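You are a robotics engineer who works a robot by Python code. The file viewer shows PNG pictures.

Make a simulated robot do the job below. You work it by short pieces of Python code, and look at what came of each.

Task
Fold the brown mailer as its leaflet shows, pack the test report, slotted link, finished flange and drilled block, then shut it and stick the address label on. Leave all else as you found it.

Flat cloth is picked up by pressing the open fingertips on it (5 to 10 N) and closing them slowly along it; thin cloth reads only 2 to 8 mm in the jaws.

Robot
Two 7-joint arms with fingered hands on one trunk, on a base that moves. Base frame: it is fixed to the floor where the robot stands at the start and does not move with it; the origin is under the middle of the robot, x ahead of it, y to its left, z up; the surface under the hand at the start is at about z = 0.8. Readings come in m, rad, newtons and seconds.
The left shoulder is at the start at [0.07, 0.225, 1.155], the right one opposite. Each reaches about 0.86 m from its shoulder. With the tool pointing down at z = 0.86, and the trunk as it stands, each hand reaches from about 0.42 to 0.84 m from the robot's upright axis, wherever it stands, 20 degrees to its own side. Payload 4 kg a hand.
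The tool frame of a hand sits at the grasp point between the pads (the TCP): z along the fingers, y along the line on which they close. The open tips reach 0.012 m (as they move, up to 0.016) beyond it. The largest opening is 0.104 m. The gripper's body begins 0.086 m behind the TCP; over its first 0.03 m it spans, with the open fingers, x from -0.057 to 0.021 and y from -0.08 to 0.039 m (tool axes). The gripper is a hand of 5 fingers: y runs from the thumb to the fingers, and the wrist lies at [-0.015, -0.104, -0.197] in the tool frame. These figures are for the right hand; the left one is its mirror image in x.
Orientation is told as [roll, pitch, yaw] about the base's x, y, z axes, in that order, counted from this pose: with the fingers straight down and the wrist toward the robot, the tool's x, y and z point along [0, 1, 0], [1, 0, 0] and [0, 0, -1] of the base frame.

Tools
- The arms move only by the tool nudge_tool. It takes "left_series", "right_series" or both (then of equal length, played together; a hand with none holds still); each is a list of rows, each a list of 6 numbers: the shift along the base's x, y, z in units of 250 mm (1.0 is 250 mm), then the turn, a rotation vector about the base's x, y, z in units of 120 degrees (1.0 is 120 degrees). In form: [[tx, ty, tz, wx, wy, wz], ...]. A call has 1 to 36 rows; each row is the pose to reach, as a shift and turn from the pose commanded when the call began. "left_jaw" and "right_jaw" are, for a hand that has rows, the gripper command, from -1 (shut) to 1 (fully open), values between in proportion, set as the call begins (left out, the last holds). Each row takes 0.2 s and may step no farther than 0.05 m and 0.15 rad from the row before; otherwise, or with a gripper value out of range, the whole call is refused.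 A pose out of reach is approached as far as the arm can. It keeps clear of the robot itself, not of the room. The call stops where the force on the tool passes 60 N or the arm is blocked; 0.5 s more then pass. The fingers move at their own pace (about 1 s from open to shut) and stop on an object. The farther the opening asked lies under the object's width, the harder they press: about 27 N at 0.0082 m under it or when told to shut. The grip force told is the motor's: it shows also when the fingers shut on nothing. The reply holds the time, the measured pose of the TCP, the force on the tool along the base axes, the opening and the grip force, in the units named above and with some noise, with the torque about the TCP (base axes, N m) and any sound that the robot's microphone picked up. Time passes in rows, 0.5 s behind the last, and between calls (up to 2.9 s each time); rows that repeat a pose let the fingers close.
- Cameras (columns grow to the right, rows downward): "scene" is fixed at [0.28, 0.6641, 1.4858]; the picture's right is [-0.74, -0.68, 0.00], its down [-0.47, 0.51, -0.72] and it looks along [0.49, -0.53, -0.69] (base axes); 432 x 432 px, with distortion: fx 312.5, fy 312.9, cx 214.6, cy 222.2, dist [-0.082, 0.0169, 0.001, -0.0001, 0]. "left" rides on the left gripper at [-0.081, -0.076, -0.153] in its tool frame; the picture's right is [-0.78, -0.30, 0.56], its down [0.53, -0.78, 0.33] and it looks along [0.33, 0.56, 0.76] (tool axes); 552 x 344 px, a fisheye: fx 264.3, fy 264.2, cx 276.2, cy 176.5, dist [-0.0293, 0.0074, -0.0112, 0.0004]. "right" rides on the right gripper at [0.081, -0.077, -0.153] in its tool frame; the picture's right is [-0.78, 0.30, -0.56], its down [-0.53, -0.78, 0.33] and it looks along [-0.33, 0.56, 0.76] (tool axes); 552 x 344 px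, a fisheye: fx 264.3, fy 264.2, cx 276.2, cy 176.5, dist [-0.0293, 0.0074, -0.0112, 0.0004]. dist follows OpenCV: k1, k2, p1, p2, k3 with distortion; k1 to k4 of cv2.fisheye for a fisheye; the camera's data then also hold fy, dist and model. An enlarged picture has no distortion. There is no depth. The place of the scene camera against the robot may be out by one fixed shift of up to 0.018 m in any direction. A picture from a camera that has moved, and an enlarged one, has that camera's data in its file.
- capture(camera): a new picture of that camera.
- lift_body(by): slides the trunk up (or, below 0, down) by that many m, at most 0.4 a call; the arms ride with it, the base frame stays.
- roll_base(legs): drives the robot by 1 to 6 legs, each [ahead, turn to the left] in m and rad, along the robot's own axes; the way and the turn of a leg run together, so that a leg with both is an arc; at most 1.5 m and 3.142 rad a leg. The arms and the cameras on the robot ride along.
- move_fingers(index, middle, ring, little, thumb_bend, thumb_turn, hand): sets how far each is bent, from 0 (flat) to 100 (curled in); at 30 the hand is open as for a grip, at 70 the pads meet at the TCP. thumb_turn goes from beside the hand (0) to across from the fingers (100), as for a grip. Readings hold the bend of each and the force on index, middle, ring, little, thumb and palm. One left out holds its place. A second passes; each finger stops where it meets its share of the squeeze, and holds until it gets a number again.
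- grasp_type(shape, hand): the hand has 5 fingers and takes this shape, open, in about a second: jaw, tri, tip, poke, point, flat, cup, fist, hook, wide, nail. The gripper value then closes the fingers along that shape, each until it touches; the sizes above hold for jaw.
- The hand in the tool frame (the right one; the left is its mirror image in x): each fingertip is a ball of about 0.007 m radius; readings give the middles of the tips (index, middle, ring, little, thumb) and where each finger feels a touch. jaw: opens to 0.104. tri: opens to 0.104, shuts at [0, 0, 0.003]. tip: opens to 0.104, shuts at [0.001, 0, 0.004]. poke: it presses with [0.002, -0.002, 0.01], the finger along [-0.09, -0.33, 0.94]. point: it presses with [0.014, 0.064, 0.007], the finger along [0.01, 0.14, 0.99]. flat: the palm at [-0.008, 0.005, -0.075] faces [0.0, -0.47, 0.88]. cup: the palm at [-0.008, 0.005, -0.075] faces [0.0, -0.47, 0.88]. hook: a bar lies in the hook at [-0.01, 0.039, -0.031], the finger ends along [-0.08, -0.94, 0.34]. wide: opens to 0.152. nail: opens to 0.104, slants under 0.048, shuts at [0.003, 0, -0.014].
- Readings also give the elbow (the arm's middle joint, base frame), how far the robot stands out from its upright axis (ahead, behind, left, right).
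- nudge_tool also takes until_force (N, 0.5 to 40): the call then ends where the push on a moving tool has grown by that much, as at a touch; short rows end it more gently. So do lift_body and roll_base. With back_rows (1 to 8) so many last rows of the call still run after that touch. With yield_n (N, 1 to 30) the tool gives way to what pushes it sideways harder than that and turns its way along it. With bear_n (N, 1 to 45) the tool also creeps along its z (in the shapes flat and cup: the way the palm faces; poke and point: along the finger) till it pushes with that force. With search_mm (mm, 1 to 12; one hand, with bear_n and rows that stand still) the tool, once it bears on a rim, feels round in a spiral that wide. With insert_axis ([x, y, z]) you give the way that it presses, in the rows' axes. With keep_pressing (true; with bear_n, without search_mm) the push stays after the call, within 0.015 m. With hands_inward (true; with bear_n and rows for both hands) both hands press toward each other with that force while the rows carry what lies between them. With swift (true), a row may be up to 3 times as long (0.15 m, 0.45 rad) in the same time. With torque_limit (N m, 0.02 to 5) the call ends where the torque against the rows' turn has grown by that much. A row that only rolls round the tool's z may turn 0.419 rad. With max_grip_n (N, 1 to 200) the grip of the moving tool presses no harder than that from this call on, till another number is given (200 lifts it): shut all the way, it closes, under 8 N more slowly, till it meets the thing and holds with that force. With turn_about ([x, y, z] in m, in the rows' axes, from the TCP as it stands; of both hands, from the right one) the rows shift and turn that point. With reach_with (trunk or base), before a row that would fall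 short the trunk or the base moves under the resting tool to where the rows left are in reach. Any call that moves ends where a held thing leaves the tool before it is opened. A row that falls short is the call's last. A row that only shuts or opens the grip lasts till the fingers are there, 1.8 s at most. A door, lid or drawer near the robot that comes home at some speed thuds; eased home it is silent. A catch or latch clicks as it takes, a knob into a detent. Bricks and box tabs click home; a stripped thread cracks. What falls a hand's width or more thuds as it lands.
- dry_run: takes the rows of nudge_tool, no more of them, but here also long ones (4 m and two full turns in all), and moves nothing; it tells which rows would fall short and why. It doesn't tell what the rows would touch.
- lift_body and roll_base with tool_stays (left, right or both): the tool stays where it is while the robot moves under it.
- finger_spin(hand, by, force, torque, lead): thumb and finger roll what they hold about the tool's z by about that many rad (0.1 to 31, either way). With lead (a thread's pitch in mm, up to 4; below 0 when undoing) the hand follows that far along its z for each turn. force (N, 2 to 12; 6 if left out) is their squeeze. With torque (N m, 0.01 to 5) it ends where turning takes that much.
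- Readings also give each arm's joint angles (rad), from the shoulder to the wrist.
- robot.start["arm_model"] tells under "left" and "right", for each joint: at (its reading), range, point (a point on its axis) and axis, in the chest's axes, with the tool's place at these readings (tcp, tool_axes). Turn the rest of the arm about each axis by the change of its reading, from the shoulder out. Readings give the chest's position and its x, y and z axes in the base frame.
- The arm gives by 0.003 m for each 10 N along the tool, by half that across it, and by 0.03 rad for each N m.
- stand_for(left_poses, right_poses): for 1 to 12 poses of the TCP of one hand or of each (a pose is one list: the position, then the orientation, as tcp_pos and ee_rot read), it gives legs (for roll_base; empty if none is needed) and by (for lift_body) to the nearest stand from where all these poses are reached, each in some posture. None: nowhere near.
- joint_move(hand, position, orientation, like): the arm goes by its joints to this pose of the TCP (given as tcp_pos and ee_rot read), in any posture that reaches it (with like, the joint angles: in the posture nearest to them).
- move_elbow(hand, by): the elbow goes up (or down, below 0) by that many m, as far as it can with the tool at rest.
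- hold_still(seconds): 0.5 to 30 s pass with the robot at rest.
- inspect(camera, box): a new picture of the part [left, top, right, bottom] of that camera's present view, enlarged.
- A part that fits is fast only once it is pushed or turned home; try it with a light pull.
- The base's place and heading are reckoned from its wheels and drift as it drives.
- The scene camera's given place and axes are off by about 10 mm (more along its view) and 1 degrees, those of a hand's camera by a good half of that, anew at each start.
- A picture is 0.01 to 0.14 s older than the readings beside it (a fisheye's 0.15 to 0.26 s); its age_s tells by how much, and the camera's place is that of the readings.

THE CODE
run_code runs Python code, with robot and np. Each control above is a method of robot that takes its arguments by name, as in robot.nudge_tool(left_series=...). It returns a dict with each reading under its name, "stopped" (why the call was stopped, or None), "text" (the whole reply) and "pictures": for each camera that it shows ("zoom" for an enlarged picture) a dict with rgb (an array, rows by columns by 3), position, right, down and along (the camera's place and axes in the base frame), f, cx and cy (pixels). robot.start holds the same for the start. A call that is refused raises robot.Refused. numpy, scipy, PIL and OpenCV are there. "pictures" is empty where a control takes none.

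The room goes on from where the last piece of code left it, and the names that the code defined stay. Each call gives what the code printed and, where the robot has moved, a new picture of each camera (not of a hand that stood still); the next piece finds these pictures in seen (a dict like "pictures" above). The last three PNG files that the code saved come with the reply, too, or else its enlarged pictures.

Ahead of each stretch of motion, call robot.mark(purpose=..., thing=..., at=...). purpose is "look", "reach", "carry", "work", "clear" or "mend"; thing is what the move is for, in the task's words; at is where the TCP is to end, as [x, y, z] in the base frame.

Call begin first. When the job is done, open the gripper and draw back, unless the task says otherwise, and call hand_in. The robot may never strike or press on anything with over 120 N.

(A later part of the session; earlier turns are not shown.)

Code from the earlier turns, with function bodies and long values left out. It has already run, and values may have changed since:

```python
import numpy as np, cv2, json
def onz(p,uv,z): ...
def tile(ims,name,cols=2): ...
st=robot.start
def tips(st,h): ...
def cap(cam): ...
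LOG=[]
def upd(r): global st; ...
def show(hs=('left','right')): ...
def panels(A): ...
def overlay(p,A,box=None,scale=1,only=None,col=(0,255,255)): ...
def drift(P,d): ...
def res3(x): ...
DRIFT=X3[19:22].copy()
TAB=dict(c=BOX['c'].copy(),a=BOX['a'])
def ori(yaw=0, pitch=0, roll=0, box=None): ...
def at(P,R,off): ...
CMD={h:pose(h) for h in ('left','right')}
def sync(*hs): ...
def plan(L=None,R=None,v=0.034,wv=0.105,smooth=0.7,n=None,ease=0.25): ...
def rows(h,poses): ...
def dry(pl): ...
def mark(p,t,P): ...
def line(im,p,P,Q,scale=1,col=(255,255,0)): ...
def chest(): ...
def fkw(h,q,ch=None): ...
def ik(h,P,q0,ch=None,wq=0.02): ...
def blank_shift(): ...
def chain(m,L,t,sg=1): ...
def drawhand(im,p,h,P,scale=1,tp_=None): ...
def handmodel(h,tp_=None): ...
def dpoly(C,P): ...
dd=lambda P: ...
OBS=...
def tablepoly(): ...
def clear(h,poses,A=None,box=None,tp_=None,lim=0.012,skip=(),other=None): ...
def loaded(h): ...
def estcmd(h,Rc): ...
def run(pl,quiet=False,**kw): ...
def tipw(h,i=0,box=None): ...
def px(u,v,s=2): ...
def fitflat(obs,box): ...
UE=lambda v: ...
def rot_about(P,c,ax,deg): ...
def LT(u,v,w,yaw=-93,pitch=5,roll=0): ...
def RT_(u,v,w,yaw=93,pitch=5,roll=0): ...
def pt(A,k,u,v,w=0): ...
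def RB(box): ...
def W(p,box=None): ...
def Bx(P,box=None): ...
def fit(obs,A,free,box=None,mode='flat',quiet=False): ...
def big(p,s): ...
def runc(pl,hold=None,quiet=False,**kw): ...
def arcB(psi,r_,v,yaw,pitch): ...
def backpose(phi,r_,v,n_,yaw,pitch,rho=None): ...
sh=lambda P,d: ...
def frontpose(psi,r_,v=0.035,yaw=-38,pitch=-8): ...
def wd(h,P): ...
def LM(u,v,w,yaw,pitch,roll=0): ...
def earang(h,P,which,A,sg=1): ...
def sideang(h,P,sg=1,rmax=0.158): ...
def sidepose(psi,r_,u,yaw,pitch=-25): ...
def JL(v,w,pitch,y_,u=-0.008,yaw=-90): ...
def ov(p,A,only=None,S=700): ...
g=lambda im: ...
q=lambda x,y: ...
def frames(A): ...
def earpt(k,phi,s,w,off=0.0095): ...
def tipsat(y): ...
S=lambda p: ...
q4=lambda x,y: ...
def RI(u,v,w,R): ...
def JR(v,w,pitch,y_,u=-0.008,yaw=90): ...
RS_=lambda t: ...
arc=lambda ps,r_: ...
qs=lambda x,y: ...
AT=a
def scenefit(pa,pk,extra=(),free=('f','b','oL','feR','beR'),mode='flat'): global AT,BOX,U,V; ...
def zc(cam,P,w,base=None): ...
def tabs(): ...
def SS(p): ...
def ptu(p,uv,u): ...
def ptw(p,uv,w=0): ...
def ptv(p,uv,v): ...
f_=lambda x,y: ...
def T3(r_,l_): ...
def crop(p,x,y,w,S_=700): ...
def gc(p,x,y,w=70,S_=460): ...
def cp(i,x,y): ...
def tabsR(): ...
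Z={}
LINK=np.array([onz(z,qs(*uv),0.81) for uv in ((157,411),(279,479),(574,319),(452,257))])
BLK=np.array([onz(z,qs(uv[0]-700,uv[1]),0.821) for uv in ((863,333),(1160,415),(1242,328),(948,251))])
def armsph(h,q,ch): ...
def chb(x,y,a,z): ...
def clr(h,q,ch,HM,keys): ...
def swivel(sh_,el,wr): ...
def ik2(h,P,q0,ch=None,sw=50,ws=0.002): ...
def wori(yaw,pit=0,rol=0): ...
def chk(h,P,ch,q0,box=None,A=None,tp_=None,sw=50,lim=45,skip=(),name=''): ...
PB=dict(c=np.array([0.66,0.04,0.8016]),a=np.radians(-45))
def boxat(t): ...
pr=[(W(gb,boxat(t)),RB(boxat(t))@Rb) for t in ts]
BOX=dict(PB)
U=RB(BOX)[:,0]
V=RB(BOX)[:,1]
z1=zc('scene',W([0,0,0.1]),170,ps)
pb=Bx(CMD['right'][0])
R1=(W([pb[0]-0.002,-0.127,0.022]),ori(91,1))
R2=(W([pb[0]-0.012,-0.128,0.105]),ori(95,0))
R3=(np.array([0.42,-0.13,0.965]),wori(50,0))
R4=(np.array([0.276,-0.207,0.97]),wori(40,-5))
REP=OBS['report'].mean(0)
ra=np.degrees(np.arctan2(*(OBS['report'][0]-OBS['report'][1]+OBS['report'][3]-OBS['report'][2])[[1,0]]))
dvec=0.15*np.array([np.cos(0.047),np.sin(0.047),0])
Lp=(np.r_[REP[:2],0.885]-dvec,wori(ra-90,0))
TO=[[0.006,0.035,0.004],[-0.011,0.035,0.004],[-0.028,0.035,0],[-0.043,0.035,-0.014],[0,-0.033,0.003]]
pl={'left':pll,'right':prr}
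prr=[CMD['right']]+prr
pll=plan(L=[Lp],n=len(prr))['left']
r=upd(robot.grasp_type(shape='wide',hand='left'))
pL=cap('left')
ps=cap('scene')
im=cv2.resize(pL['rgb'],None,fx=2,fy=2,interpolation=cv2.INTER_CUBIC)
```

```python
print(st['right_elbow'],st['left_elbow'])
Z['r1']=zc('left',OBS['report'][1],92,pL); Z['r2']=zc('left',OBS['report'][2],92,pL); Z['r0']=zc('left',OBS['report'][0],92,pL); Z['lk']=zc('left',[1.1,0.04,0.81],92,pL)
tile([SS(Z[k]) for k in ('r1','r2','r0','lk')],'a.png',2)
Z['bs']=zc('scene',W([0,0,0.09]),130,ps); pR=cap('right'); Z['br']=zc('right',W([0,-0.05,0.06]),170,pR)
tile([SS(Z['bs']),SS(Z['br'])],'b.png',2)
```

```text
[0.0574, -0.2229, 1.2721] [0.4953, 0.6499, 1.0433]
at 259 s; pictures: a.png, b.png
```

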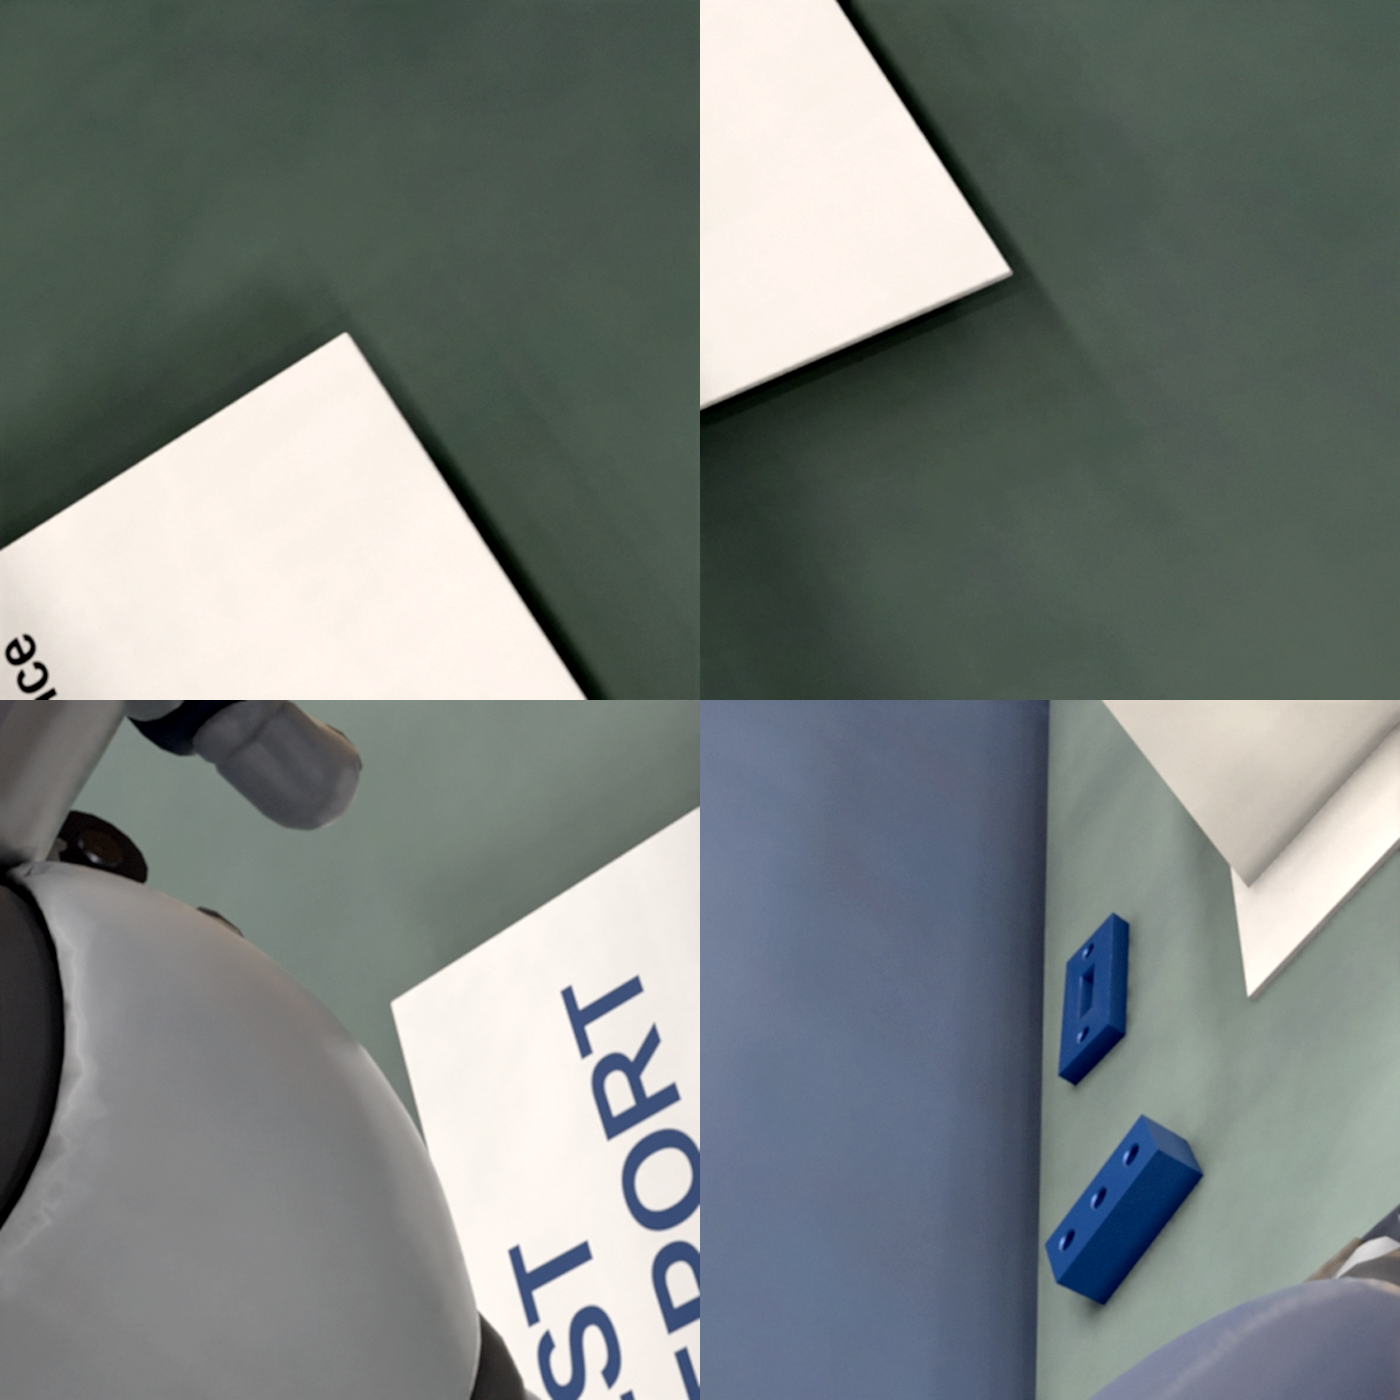

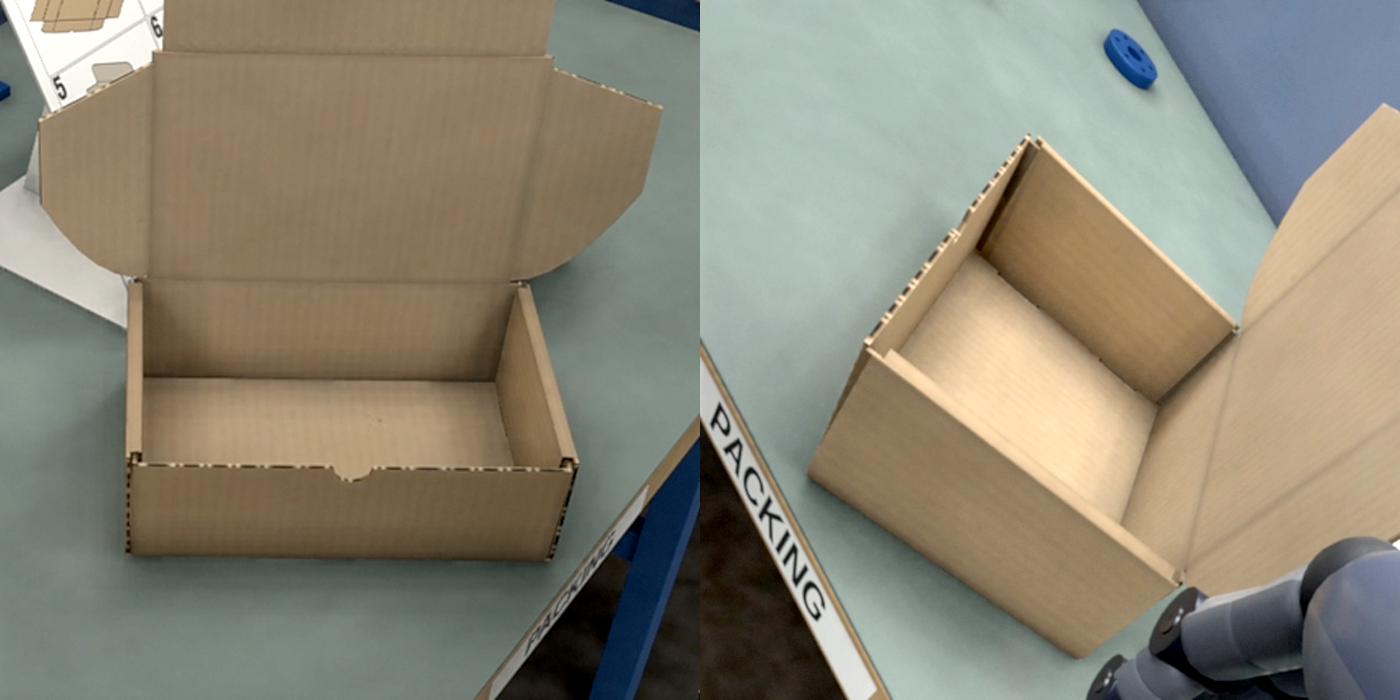

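```python
o1=(Z['r1'],q(346,333)); o2=(Z['r2'],q(1012-700,270)); o0=(Z['r0'],q(391,1002-700))
for zz in (0.815,0.8195,0.824):
    P=np.array([onz(p,uv,zz) for p,uv in (o0,o1,o2)]); print(zz,(P-OBS['report'][:3]).round(4)[:,:2].tolist(),np.linalg.norm(np.diff(P,axis=0),axis=1).round(4))
lk=Z['lk']; Q=lambda x,y:q(x-700,y-700)
print('blk',(np.array([onz(lk,Q(*uv),0.821) for uv in ((1057,1283),(1156,1145),(1143,1115),(1045,1247))])-BLK).round(4)[:,:2].tolist())
print('link',(np.array([onz(lk,Q(*uv),0.81) for uv in ((1058,1074),(1110,1024),(1114,912),(1067,962))])-LINK).round(4)[:,:2].tolist())
print('plate',onz(lk,Q(1250,997),0.803)-[1.0138,0.0452,0.803])
print('flange',onz(Z['br'],q(1128-700,59),0.812)-[1.0373,0.4663,0.812])
bs=Z['bs']; br=Z['br']
obsS=[(bs,qs(*uv),*k) for uv,k in (((128,553),('oL',-0.08,0.1253)),((551,559),('oR',-0.08,-0.1253)),((133,466),('f',-0.157,0.121)),((573,470),('f',-0.157,-0.121)),((153,53),('lid',0.3115,0.1125)),((553,58),('lid',0.3115,-0.1125)),((662,107),('dR',0.2806,-0.1813)),((39,121),('dL',0.2806,0.1813)),((496,381),('base',0.079,-0.115)),((146,377),('base',0.079,0.115)))]
b1,a1=fit(obsS,AT,['f','lid','dL','dR'])
obsR=[(br,q(uv[0]-700,uv[1]),*k) for uv,k in (((809,472),('oR',-0.08,-0.1265)),((1077,657),('oR',0.08,-0.1265)),((1029,136),('f',-0.157,0.121)),((866,343),('f',-0.157,-0.121)),((1157,402),('base',0.079,0.115)),((1384,104),('dL',0.2806,0.1813)),((1234,329),('iL',0.0765,0.209)))]
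b2,a2=fit(obsR,a1,['f','dL'])
print(b1,b2)
```

```text
0.815 [[-0.002, -0.0049], [-0.0041, -0.0052], [-0.0053, -0.003]] [0.1516 0.1076]
0.8195 [[-0.0053, -0.0025], [-0.0044, -0.0026], [-0.0055, -0.0025]] [0.1487 0.1055]
0.824 [[-0.0086, -0.0001], [-0.0047, -0.0001], [-0.0057, -0.0021]] [0.1457 0.1034]
blk [[-0.0045, -0.0021], [-0.0026, -0.0053], [-0.005, -0.0001], [-0.0045, -0.0005]]
link [[-0.0055, -0.0001], [-0.0068, 0.0028], [-0.007, 0.0033], [-0.007, 0.0024]]
plate [-0.00539662  0.00125671  0.        ]
flange [-0.03322702 -0.02386861  0.        ]
res mm [1.8 1.7 1.  0.8 1.1 0.5 0.1 0.3 1.3 2.4]
{'b': 91.1, 'lid': -5.2, 'dL': 20.5, 'beL': 90.0, 'f': 86.1, 'feL': 90.0, 'oL': 91.0, 'iL': 180.0, 'feR': 90.0, 'beR': 90.0, 'oR': 90.0, 'iR': 180.0, 'dR': -2.9} shift [0.0036 0.0036 0.    ] turn -2.8 [0. 0.]
res mm [2.4 1.9 3.  0.5 4.  2.5 2.3]
{'b': 91.1, 'lid': -5.2, 'dL': 19.2, 'beL': 90.0, 'f': 87.5, 'feL': 90.0, 'oL': 91.0, 'iL': 180.0, 'feR': 90.0, 'beR': 90.0, 'oR': 90.0, 'iR': 180.0, 'dR': -2.9} shift [-0.0022  0.0021  0.    ] turn -2.5 [0. 0.]
{'c': array([0.66508012, 0.03997415, 0.8016    ]), 'a': np.float64(-0.8336364640820203)} {'c': array([0.65992263, 0.04301047, 0.8016    ]), 'a': np.float64(-0.8294153525677104)}
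at 259 s; pictures: none, as the robot has not moved
```

```python
FLG=np.array([1.0373,0.4663,0.812])
def shiftall(d):
    global DRIFT,LINK,BLK,FLG,BOX,TAB,U,V
    d=np.array(d,float)
    for k in OBS: OBS[k]=drift(OBS[k],d)
    LINK=drift(LINK,d); BLK=drift(BLK,d); FLG=drift(FLG,d)
    BOX=dict(BOX,c=drift(BOX['c'],d),a=BOX['a']+d[2]); TAB=dict(TAB,c=drift(TAB['c'],d),a=TAB['a']+d[2])
    o=drift(drift([0.6,0.25,0],DRIFT),d); DRIFT=np.array([o[0]-0.6,o[1]-0.25,DRIFT[2]+d[2]]); U=RB(BOX)[:,0]; V=RB(BOX)[:,1]
shiftall([-0.005,0,0]); OBS['report']=OBS['report']+[0,-0.0025,0]
BOX=dict(c=np.array([0.660,0.0415,0.8016]),a=np.radians(-47.6)); U=RB(BOX)[:,0]; V=RB(BOX)[:,1]
AT.update(f=86.5,lid=-5,dL=20,dR=-3)
REP=OBS['report'].mean(0); Rg=wori(ra-90,0)
Gp=at(np.r_[REP[:2],0.8195],Rg,[0.003,0,0]); print(Gp[0])
mark('reach','test report',Gp[0])
r=run(plan(L=[Gp],v=0.016),left_jaw=0.72); print(st['left_fingertips'])
r=run({'left':[Gp]*2},left_jaw=-1,max_grip_n=10); print(st['left_fingertips'],st['left_touch'],st['left_gripper_force'],tips(st,'left').round(4))
pL=cap('left'); tile([S(pL),SS(zc('left',tips(st,'left')[1],120,pL)),SS(zc('scene',REP,70))],'a.png',2)
```

```text
[0.78825932 0.52949227 0.8195    ]
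t 260.0 stopped None
left [0.7884, 0.5298, 0.821] [  0.1   0.2 -86.5] F [0.4, 0.2, 0.5] T [-0.02, 0.02, -0.04] ff [0.0, 0.0, 0.1, 0.1, 0.0, 0.0] op 0.1315 q [0.977, 0.663, -0.775, 0.977, 1.613, -1.527, -1.442]
[[-0.0059, 0.0713, -0.0061], [0.0111, 0.073, -0.0052], [0.0266, 0.0733, -0.0083], [0.0426, 0.0693, -0.0282], [-0.0003, -0.0722, -0.0062]]
t 261.9 stopped None
left [0.7893, 0.53, 0.8215] [  0.1   0.2 -86.5] F [-0.3, 0.3, 2.4] T [0.12, 0.01, -0.01] ff [4.1, 3.2, 1.6, 0.1, 9.5, 0.1] op 0.0991 q [0.981, 0.665, -0.777, 0.979, 1.611, -1.529, -1.438]
[[-0.0063, 0.0572, 0.0037], [0.0114, 0.0561, 0.0036], [0.0272, 0.0562, 0.0004], [0.0433, 0.0519, -0.0164], [-0.0001, -0.0601, 0.0012]] [[-0.0056, 0.0512, 0.0002], [0.0109, 0.0502, 0.0039], [0.0271, 0.0502, -0.0003], None, [-0.0003, -0.0531, 0.0008]] 9.2 [[0.7865 0.4725 0.8176]
 [0.8041 0.4747 0.8177]
 [0.8199 0.4756 0.8209]
 [0.8356 0.4808 0.8378]
 [0.7856 0.59   0.8205]]
at 262 s; pictures: scene, left, a.png
```

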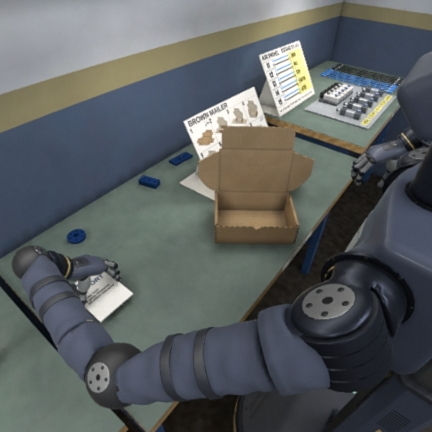

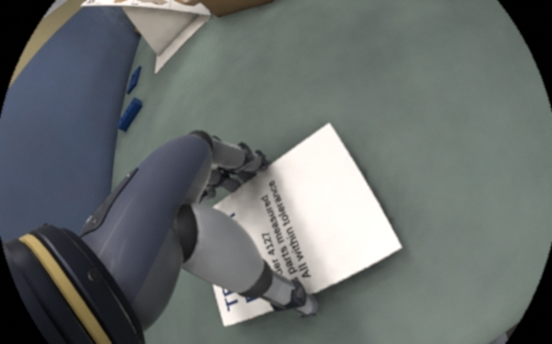

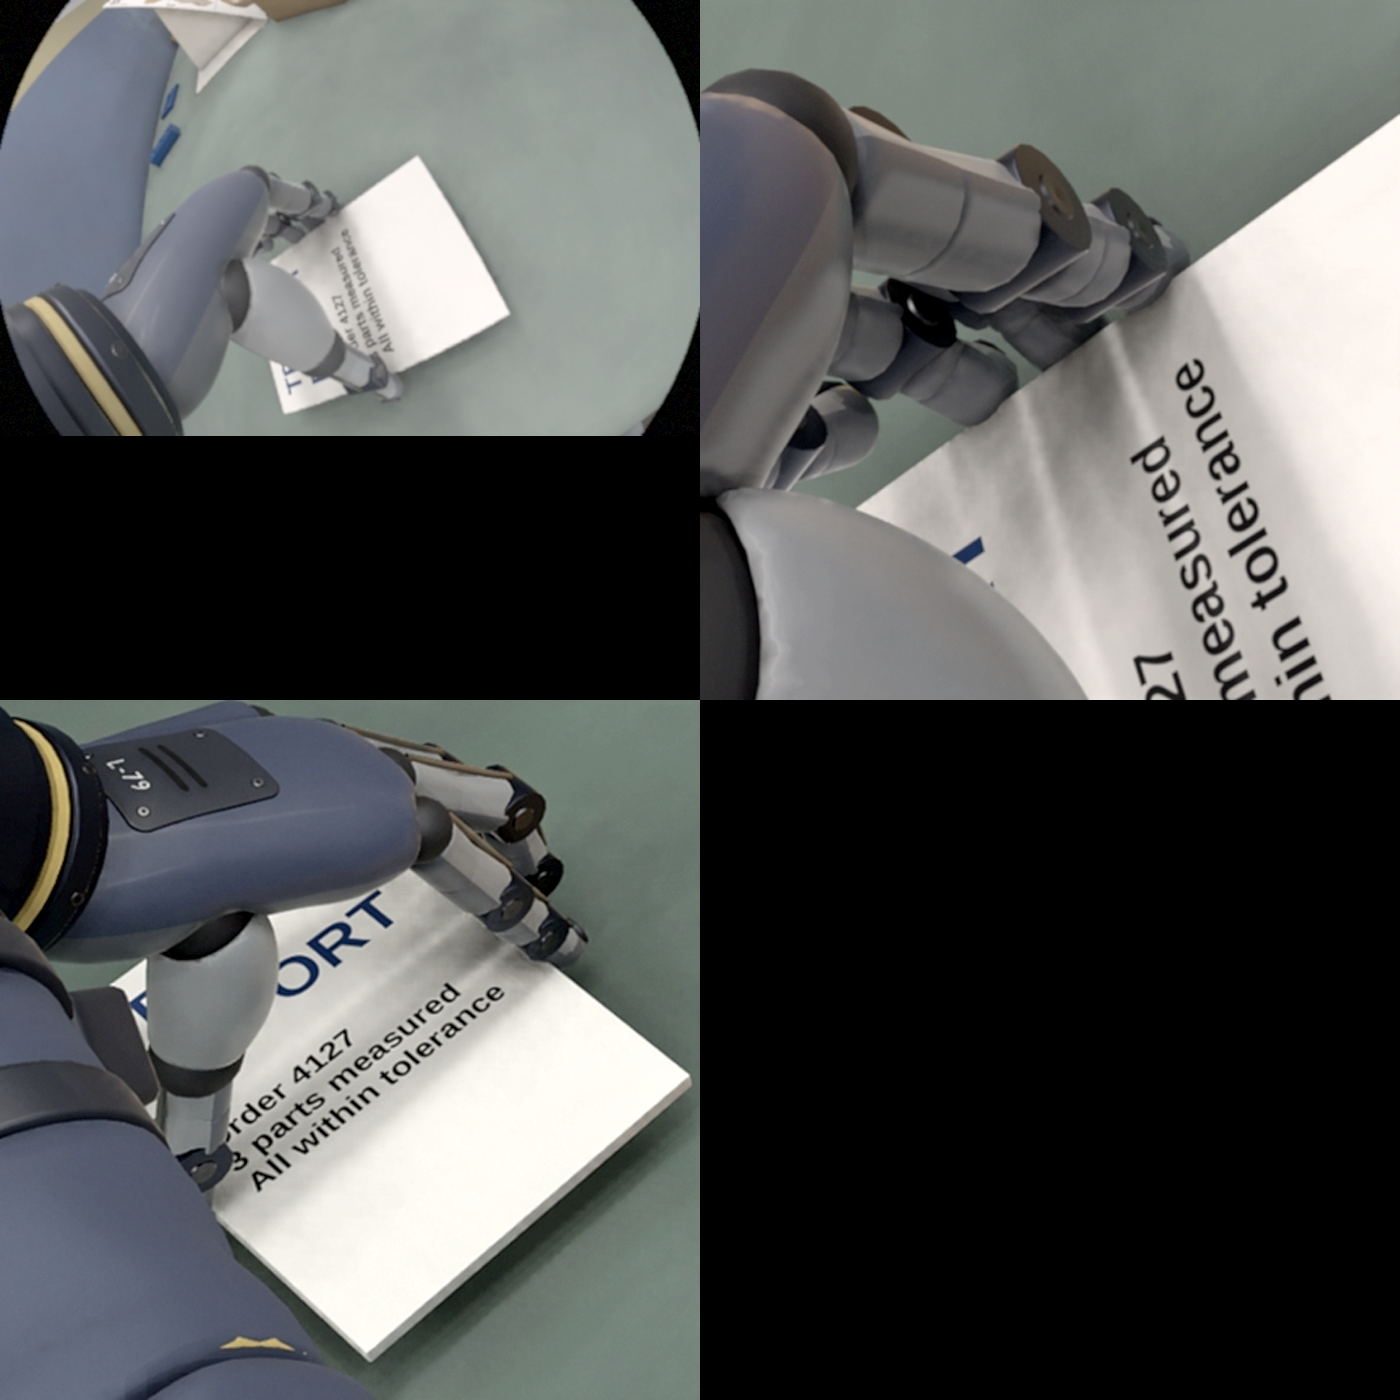

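```python
Rb0=ori(0,0)
w1=sh(Gp,np.array([0,0,0.012])); w2=(Gp[0]+[-0.02,-0.03,0.085],wori(ra-86)); w3=(W([-0.075,0.19,0.125]),wori(-60)); w4=(W([-0.02,0.04,0.118]),wori(-49)); w5=(W([-0.004,-0.002,0.10]),Rb0)
P=[sh(Gp,np.array([0,0,0.004])),w1]
CMDs=CMD['left']; CMD['left']=w1; P+=plan(L=[w2,w3,w4,w5],v=0.03,ease=0.5)['left']; CMD['left']=CMDs
print(len(P),clear('left',P[3:],AT,lim=0.02,skip=('report','table')))
def heldclear(P,C,A=None,lim=0.02,skip=()):
    polys=dict(OBS); polys.update({k:W(Q) for k,Q in panels(A or AT).items() if not k.startswith(('slot','fe','be'))}); o={}
    for i,(p,R) in enumerate(P):
        for k,Q in polys.items():
            if k in skip: continue
            d=dpoly(p+C@R.T,Q).min()
            if d<lim and (k not in o or d*1000<o[k][0]): o[k]=(round(d*1000,1),i)
    return o
CR=np.array([[x,y,0.004] for x in np.linspace(-.073,.077,9) for y in np.linspace(-.054,.051,6)])
print(heldclear(P,CR,skip=('report',)))
dry({'left':P})
mark('carry','test report',W([-0.003,-0.002,0.012]))
r=run({'left':P}); print(st['left_touch'])
pL=cap('left'); ps=cap('scene')
tile([overlay(pL,AT,scale=2),overlay(zc('scene',W([0,0,0.09]),130,ps),AT,scale=2)],'a.png',1)
```

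```text
21 {'lid': (np.float64(14.7), 'middle2', 17)}
{}
DRY every row is in reach
left fingertips at the last pose, as now bent (base frame): [[0.691, -0.003, 0.899], [0.703, 0.01, 0.898], [0.715, 0.02, 0.902], [0.724, 0.034, 0.918], [0.617, 0.088, 0.901]]
left off by [ 0.1268  0.4735 -0.0401] 0.655
NOTE ['stopped in row 6 (left hand): the held thing left the tool; the commanded pose is now the measured one']
t 263.4 stopped stopped in row 6 (left hand): the held thing left the tool; the commanded pose is now the measured one
left [0.7826, 0.5166, 0.8615] [  0.   -0.1 -85.1] F [-0.6, 0.1, 0.3] T [-0.03, 0.04, -0.04] ff [0.1, 0.0, 0.1, 0.1, 0.0, 0.0] op 0.086 q [0.988, 0.703, -0.745, 1.122, 1.621, -1.557, -1.295]
[[-0.0056, 0.0512, 0.0002], [0.0109, 0.0502, 0.0039], [0.0271, 0.0502, -0.0003], None, [-0.0003, -0.0531, 0.0008]]
at 265 s; pictures: scene, left, a.png
```

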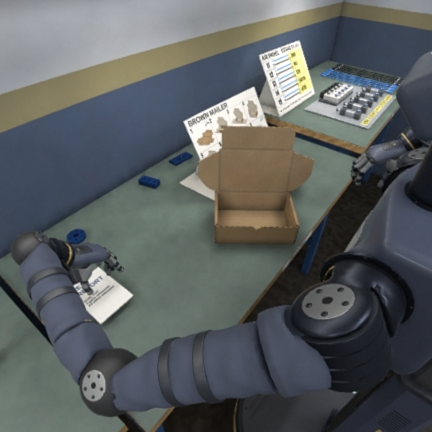

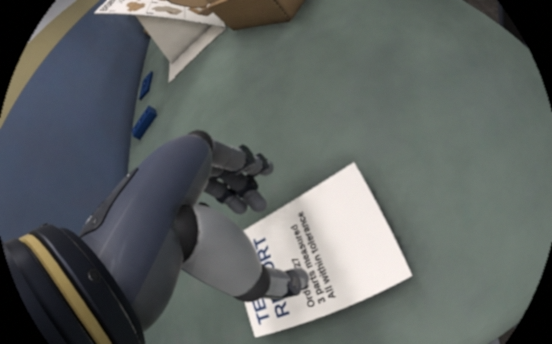

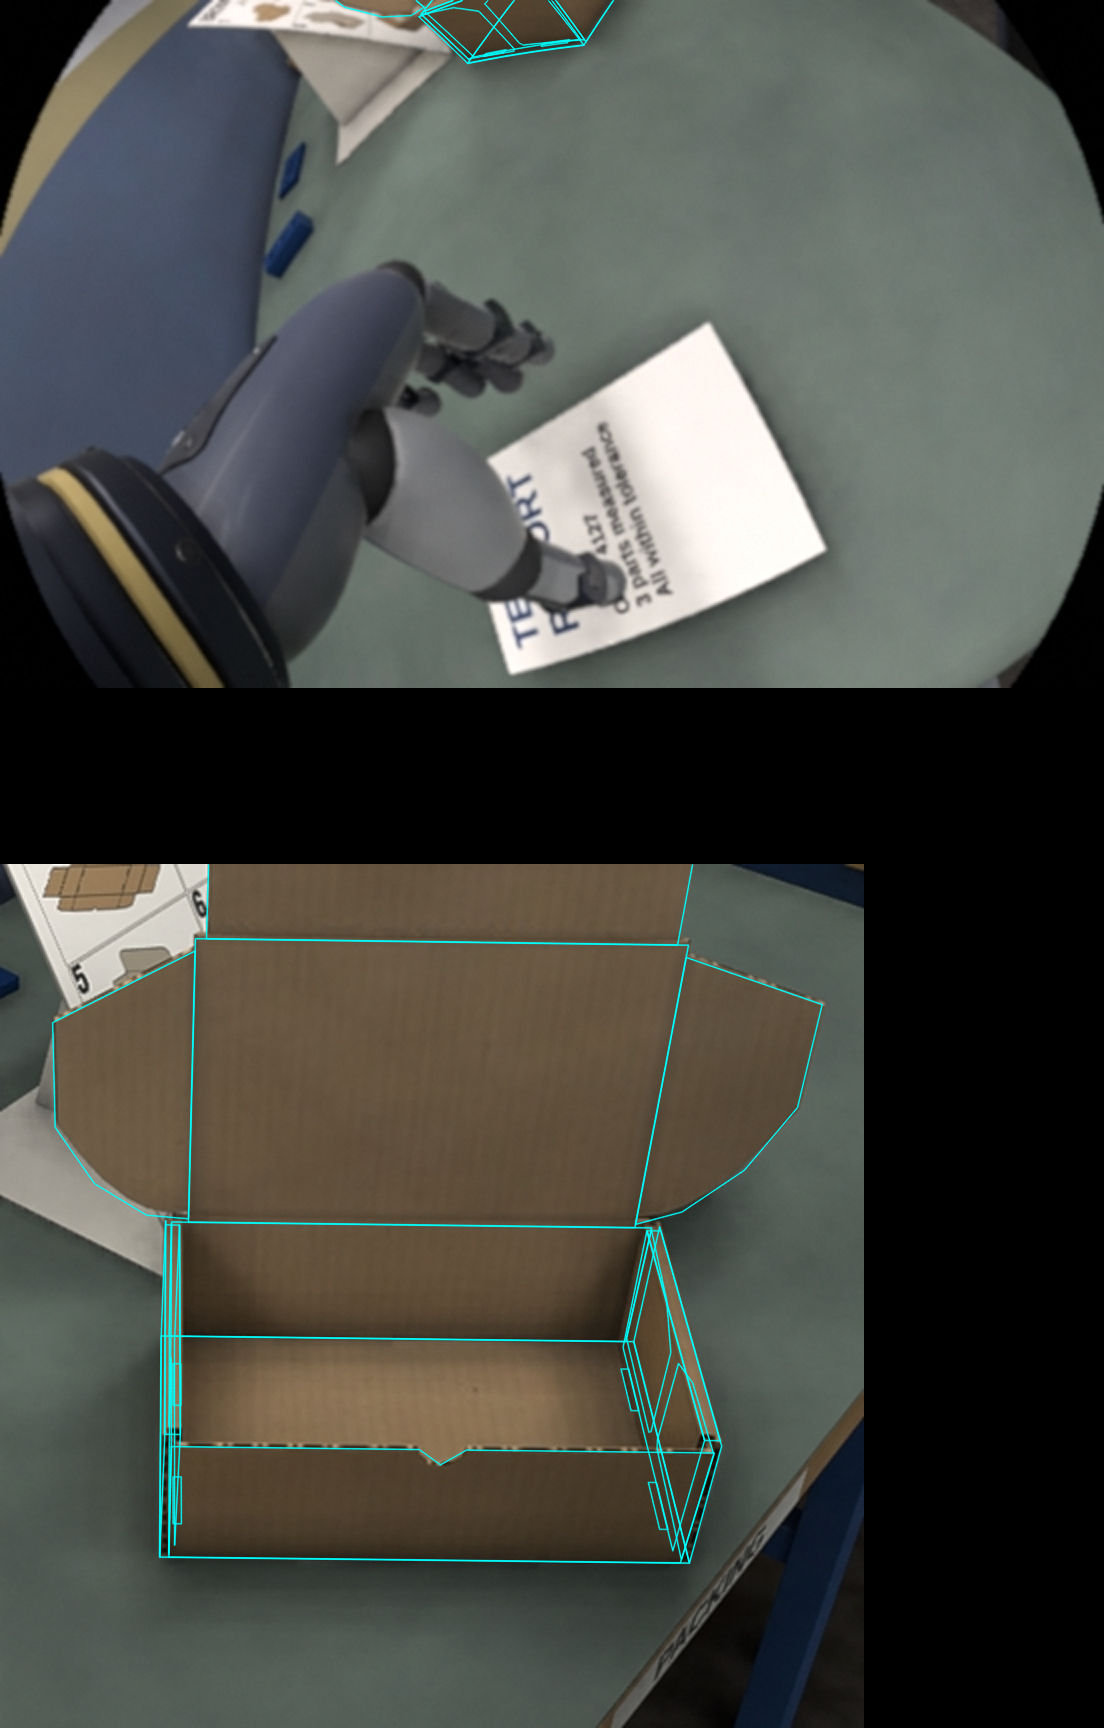

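```python
pL=cap('left')
for k,i in (('r1',1),('r2',2),('r3',3)): Z[k]=zc('left',OBS['report'][i],92,pL)
Z['rs']=zc('scene',REP,70)
tile([SS(Z[k]) for k in ('r1','r2','r3','rs')],'a.png',2)
print(st['left_fingertips'],st['left_bend'],st['left_opening'])
```

```text
[[-0.0064, 0.0469, 0.0064], [0.0117, 0.0435, 0.0041], [0.0271, 0.0487, -0.0003], [0.0436, 0.0427, -0.0125], [0.0, -0.0494, 0.0036]] [36.0, 42.0, 38.0, 44.0, 37.0, 98.0] 0.086
at 268 s; pictures: a.png
```

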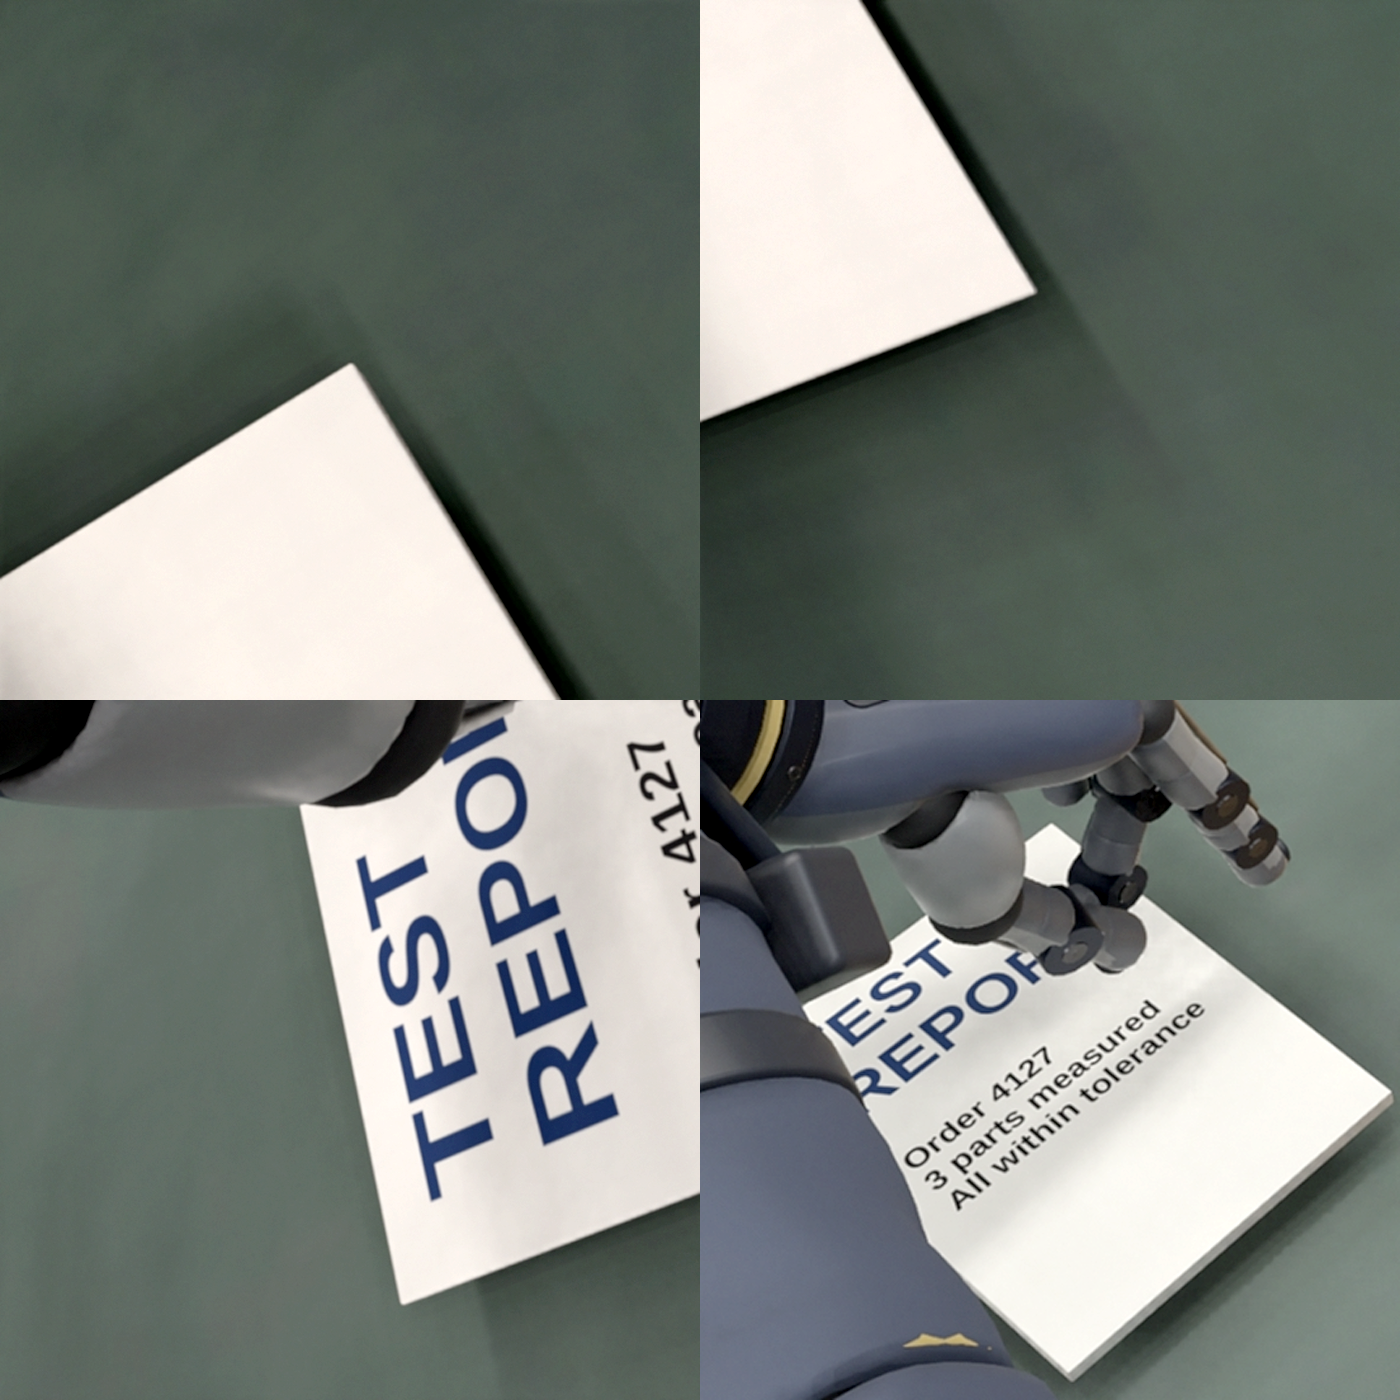

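```python
P1=onz(Z['r1'],q(351,364),0.8198); P2=onz(Z['r2'],q(1035-700,291),0.8198); P3=onz(Z['r3'],q(402,1302-700),0.8198)
P0=P1+P3-P2; NEW=np.array([P0,P1,P2,P3]); print((NEW-OBS['report']).round(4),np.linalg.norm(np.diff(NEW,axis=0),axis=1).round(4))
print([ (onz(Z['rs'],qs(uv[0]-700,uv[1]-700),0.8198)).round(4) for uv in ((1051,823),(1391,1094),(1070,1373))],NEW.round(4))
OBS['report']=NEW; REP=NEW.mean(0); ra=np.degrees(np.arctan2(*(NEW[0]-NEW[1])[[1,0]])); print(REP,ra)
Rg=wori(ra-90,0); Gp=at(np.r_[REP[:2],0.8130],Rg,[0.003,0,0])
pre=sh(Gp,np.array([0,0,0.036]))
mark('mend','test report',Gp[0])
r=run({'left':[((CMD['left'][0]+pre[0])/2,Rg),pre,sh(Gp,np.array([0,0,0.022])),sh(Gp,np.array([0,0,0.008])),Gp]},left_jaw=0.72); print(st['left_fingertips'])
r=run({'left':[Gp]*2},left_jaw=-1,max_grip_n=10); print(st['left_fingertips'],st['left_touch'],st['left_gripper_force'],tips(st,'left').round(4),st['left_mean force'])
pL=cap('left'); tile([SS(zc('left',tips(st,'left')[4],100,pL)),SS(zc('left',tips(st,'left')[1],100,pL)),SS(zc('scene',REP,70))],'a.png',2)
```

```text
[[-0.0028  0.0049  0.0003]
 [-0.0028  0.0018  0.0003]
 [-0.0059  0.0022  0.0003]
 [-0.0061  0.0055  0.0003]] [0.1498 0.1059 0.1498]
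[array([0.8623, 0.4891, 0.8198]), array([0.7144, 0.4775, 0.8198]), array([0.7061, 0.5814, 0.8198])] [[0.8658 0.4864 0.8198]
 [0.7165 0.4746 0.8198]
 [0.7079 0.5802 0.8198]
 [0.8572 0.5919 0.8198]]
[0.78686867 0.53326122 0.8198    ] 4.510832593723934
t 269.8 stopped None
left [0.7823, 0.5313, 0.8128] [ -0.1   0.1 -85.6] F [-0.4, -0.8, 0.7] T [-0.01, 0.0, 0.02] ff [0.0, 0.0, 0.0, 0.0, 0.0, 0.0] op 0.1302 q [0.941, 0.675, -0.747, 1.004, 1.602, -1.518, -1.429]
[[-0.0053, 0.0718, -0.005], [0.0117, 0.073, -0.0036], [0.0276, 0.0734, -0.0079], [0.0439, 0.069, -0.028], [-0.0003, -0.0737, -0.0065]]
t 270.7 stopped None
left [0.7848, 0.535, 0.8127] [  0.1   0.1 -85.6] F [0.1, -0.3, -0.3] T [-0.03, -0.02, 0.0] ff [0.3, 0.0, 0.1, 0.0, 0.1, 0.0] op 0.113 q [0.948, 0.674, -0.747, 0.99, 1.6, -1.524, -1.438]
[[-0.0061, 0.0583, 0.0011], [0.0111, 0.0594, 0.0025], [0.0273, 0.0635, -0.0016], [0.0431, 0.0584, -0.0198], [0.0002, -0.0659, -0.0014]] [[-0.0056, 0.0512, 0.0002], [0.0109, 0.0502, 0.0039], [0.0271, 0.0502, -0.0003], None, [-0.0003, -0.0531, 0.0008]] 0.0 [[0.7832 0.4764 0.8115]
 [0.8004 0.4766 0.8101]
 [0.8169 0.4738 0.8142]
 [0.8322 0.48   0.8324]
 [0.7799 0.6007 0.8142]] [-0.03, 0.2, 0.46]
at 271 s; pictures: scene, left, a.png
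```

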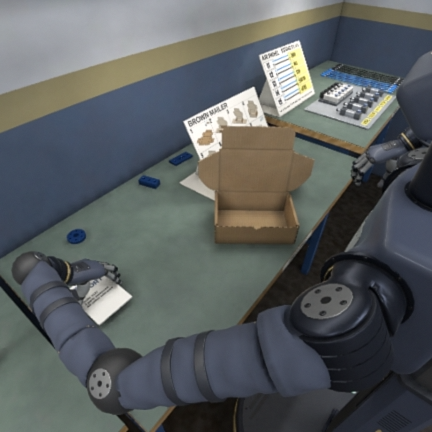

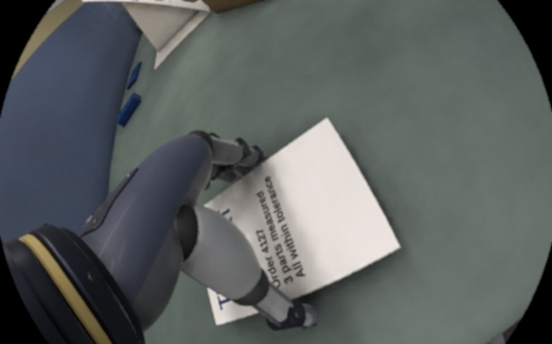

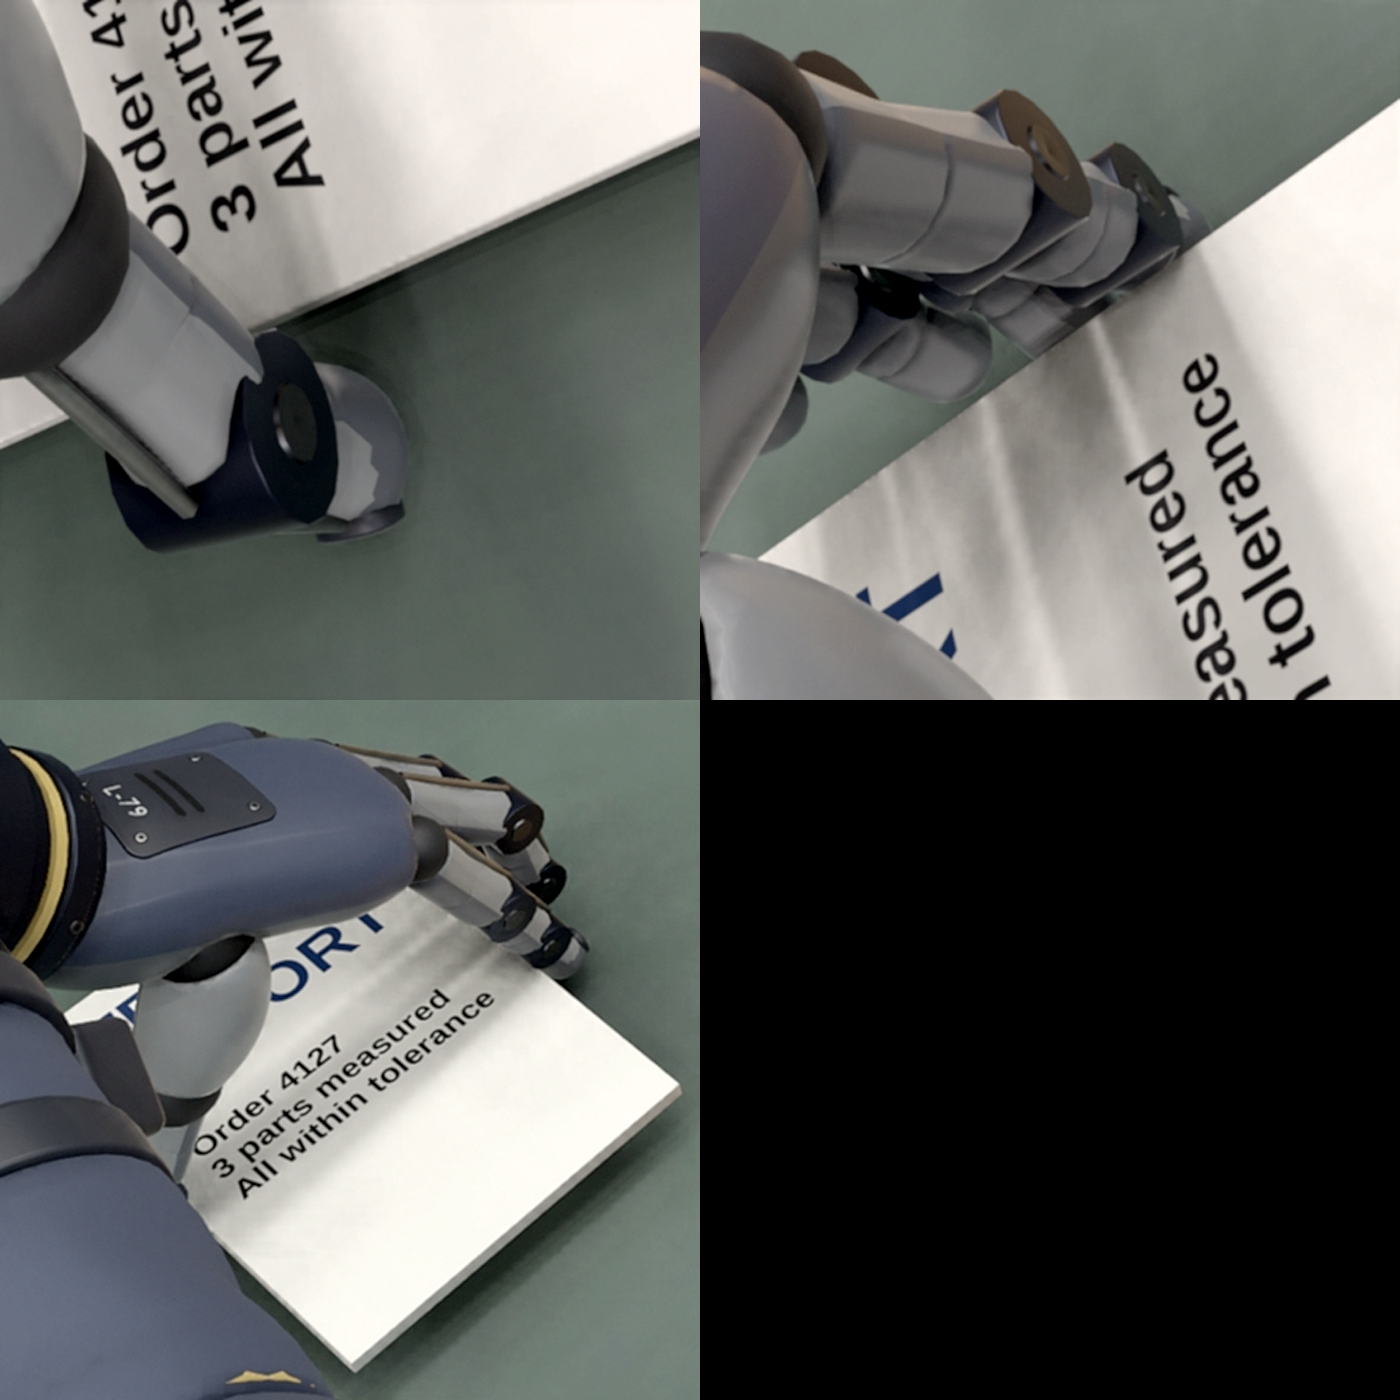

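```python
def upd(r):
    global st
    st={**st,'left_touch':None,'right_touch':None,**{k:v for k,v in r.items() if k!='pictures'}}; LOG.append({k:v for k,v in r.items() if k!='pictures'}); return r
r=upd(robot.hold_still(seconds=0.5)); show(['left']); print(st['left_fingertips'],st['left_touch'],st['left_gripper_force'],tips(st,'left').round(4),st['left_mean force'])
pL=cap('left'); tile([SS(zc('left',tips(st,'left')[4],100,pL)),SS(zc('left',tips(st,'left')[1],100,pL))],'a.png',2)
```

```text
t 271.3 stopped None
left [0.7838, 0.5343, 0.8153] [  0.1   0.2 -85.6] F [1.1, 0.0, 2.0] T [0.15, 0.02, 0.0] ff [1.5, 1.2, 0.3, 0.1, 2.7, 0.0] op 0.0967 q [0.949, 0.674, -0.747, 0.991, 1.599, -1.524, -1.436]
[[-0.0061, 0.0583, 0.0033], [0.0114, 0.0522, 0.0046], [0.0274, 0.0537, -0.0002], [0.0436, 0.0532, -0.0177], [0.0001, -0.0672, -0.0018]] [[-0.0056, 0.0476, -0.0066], [0.0111, 0.0485, -0.0011], [0.0268, 0.0477, -0.001], None, [0.0001, -0.0571, -0.0055]] 6.3 [[0.7822 0.4757 0.8118]
 [0.7992 0.4831 0.8106]
 [0.8152 0.4829 0.8154]
 [0.8313 0.4845 0.8329]
 [0.7787 0.6013 0.8173]] [0.24, -0.23, 1.43]
at 271 s; pictures: scene, left, a.png
```

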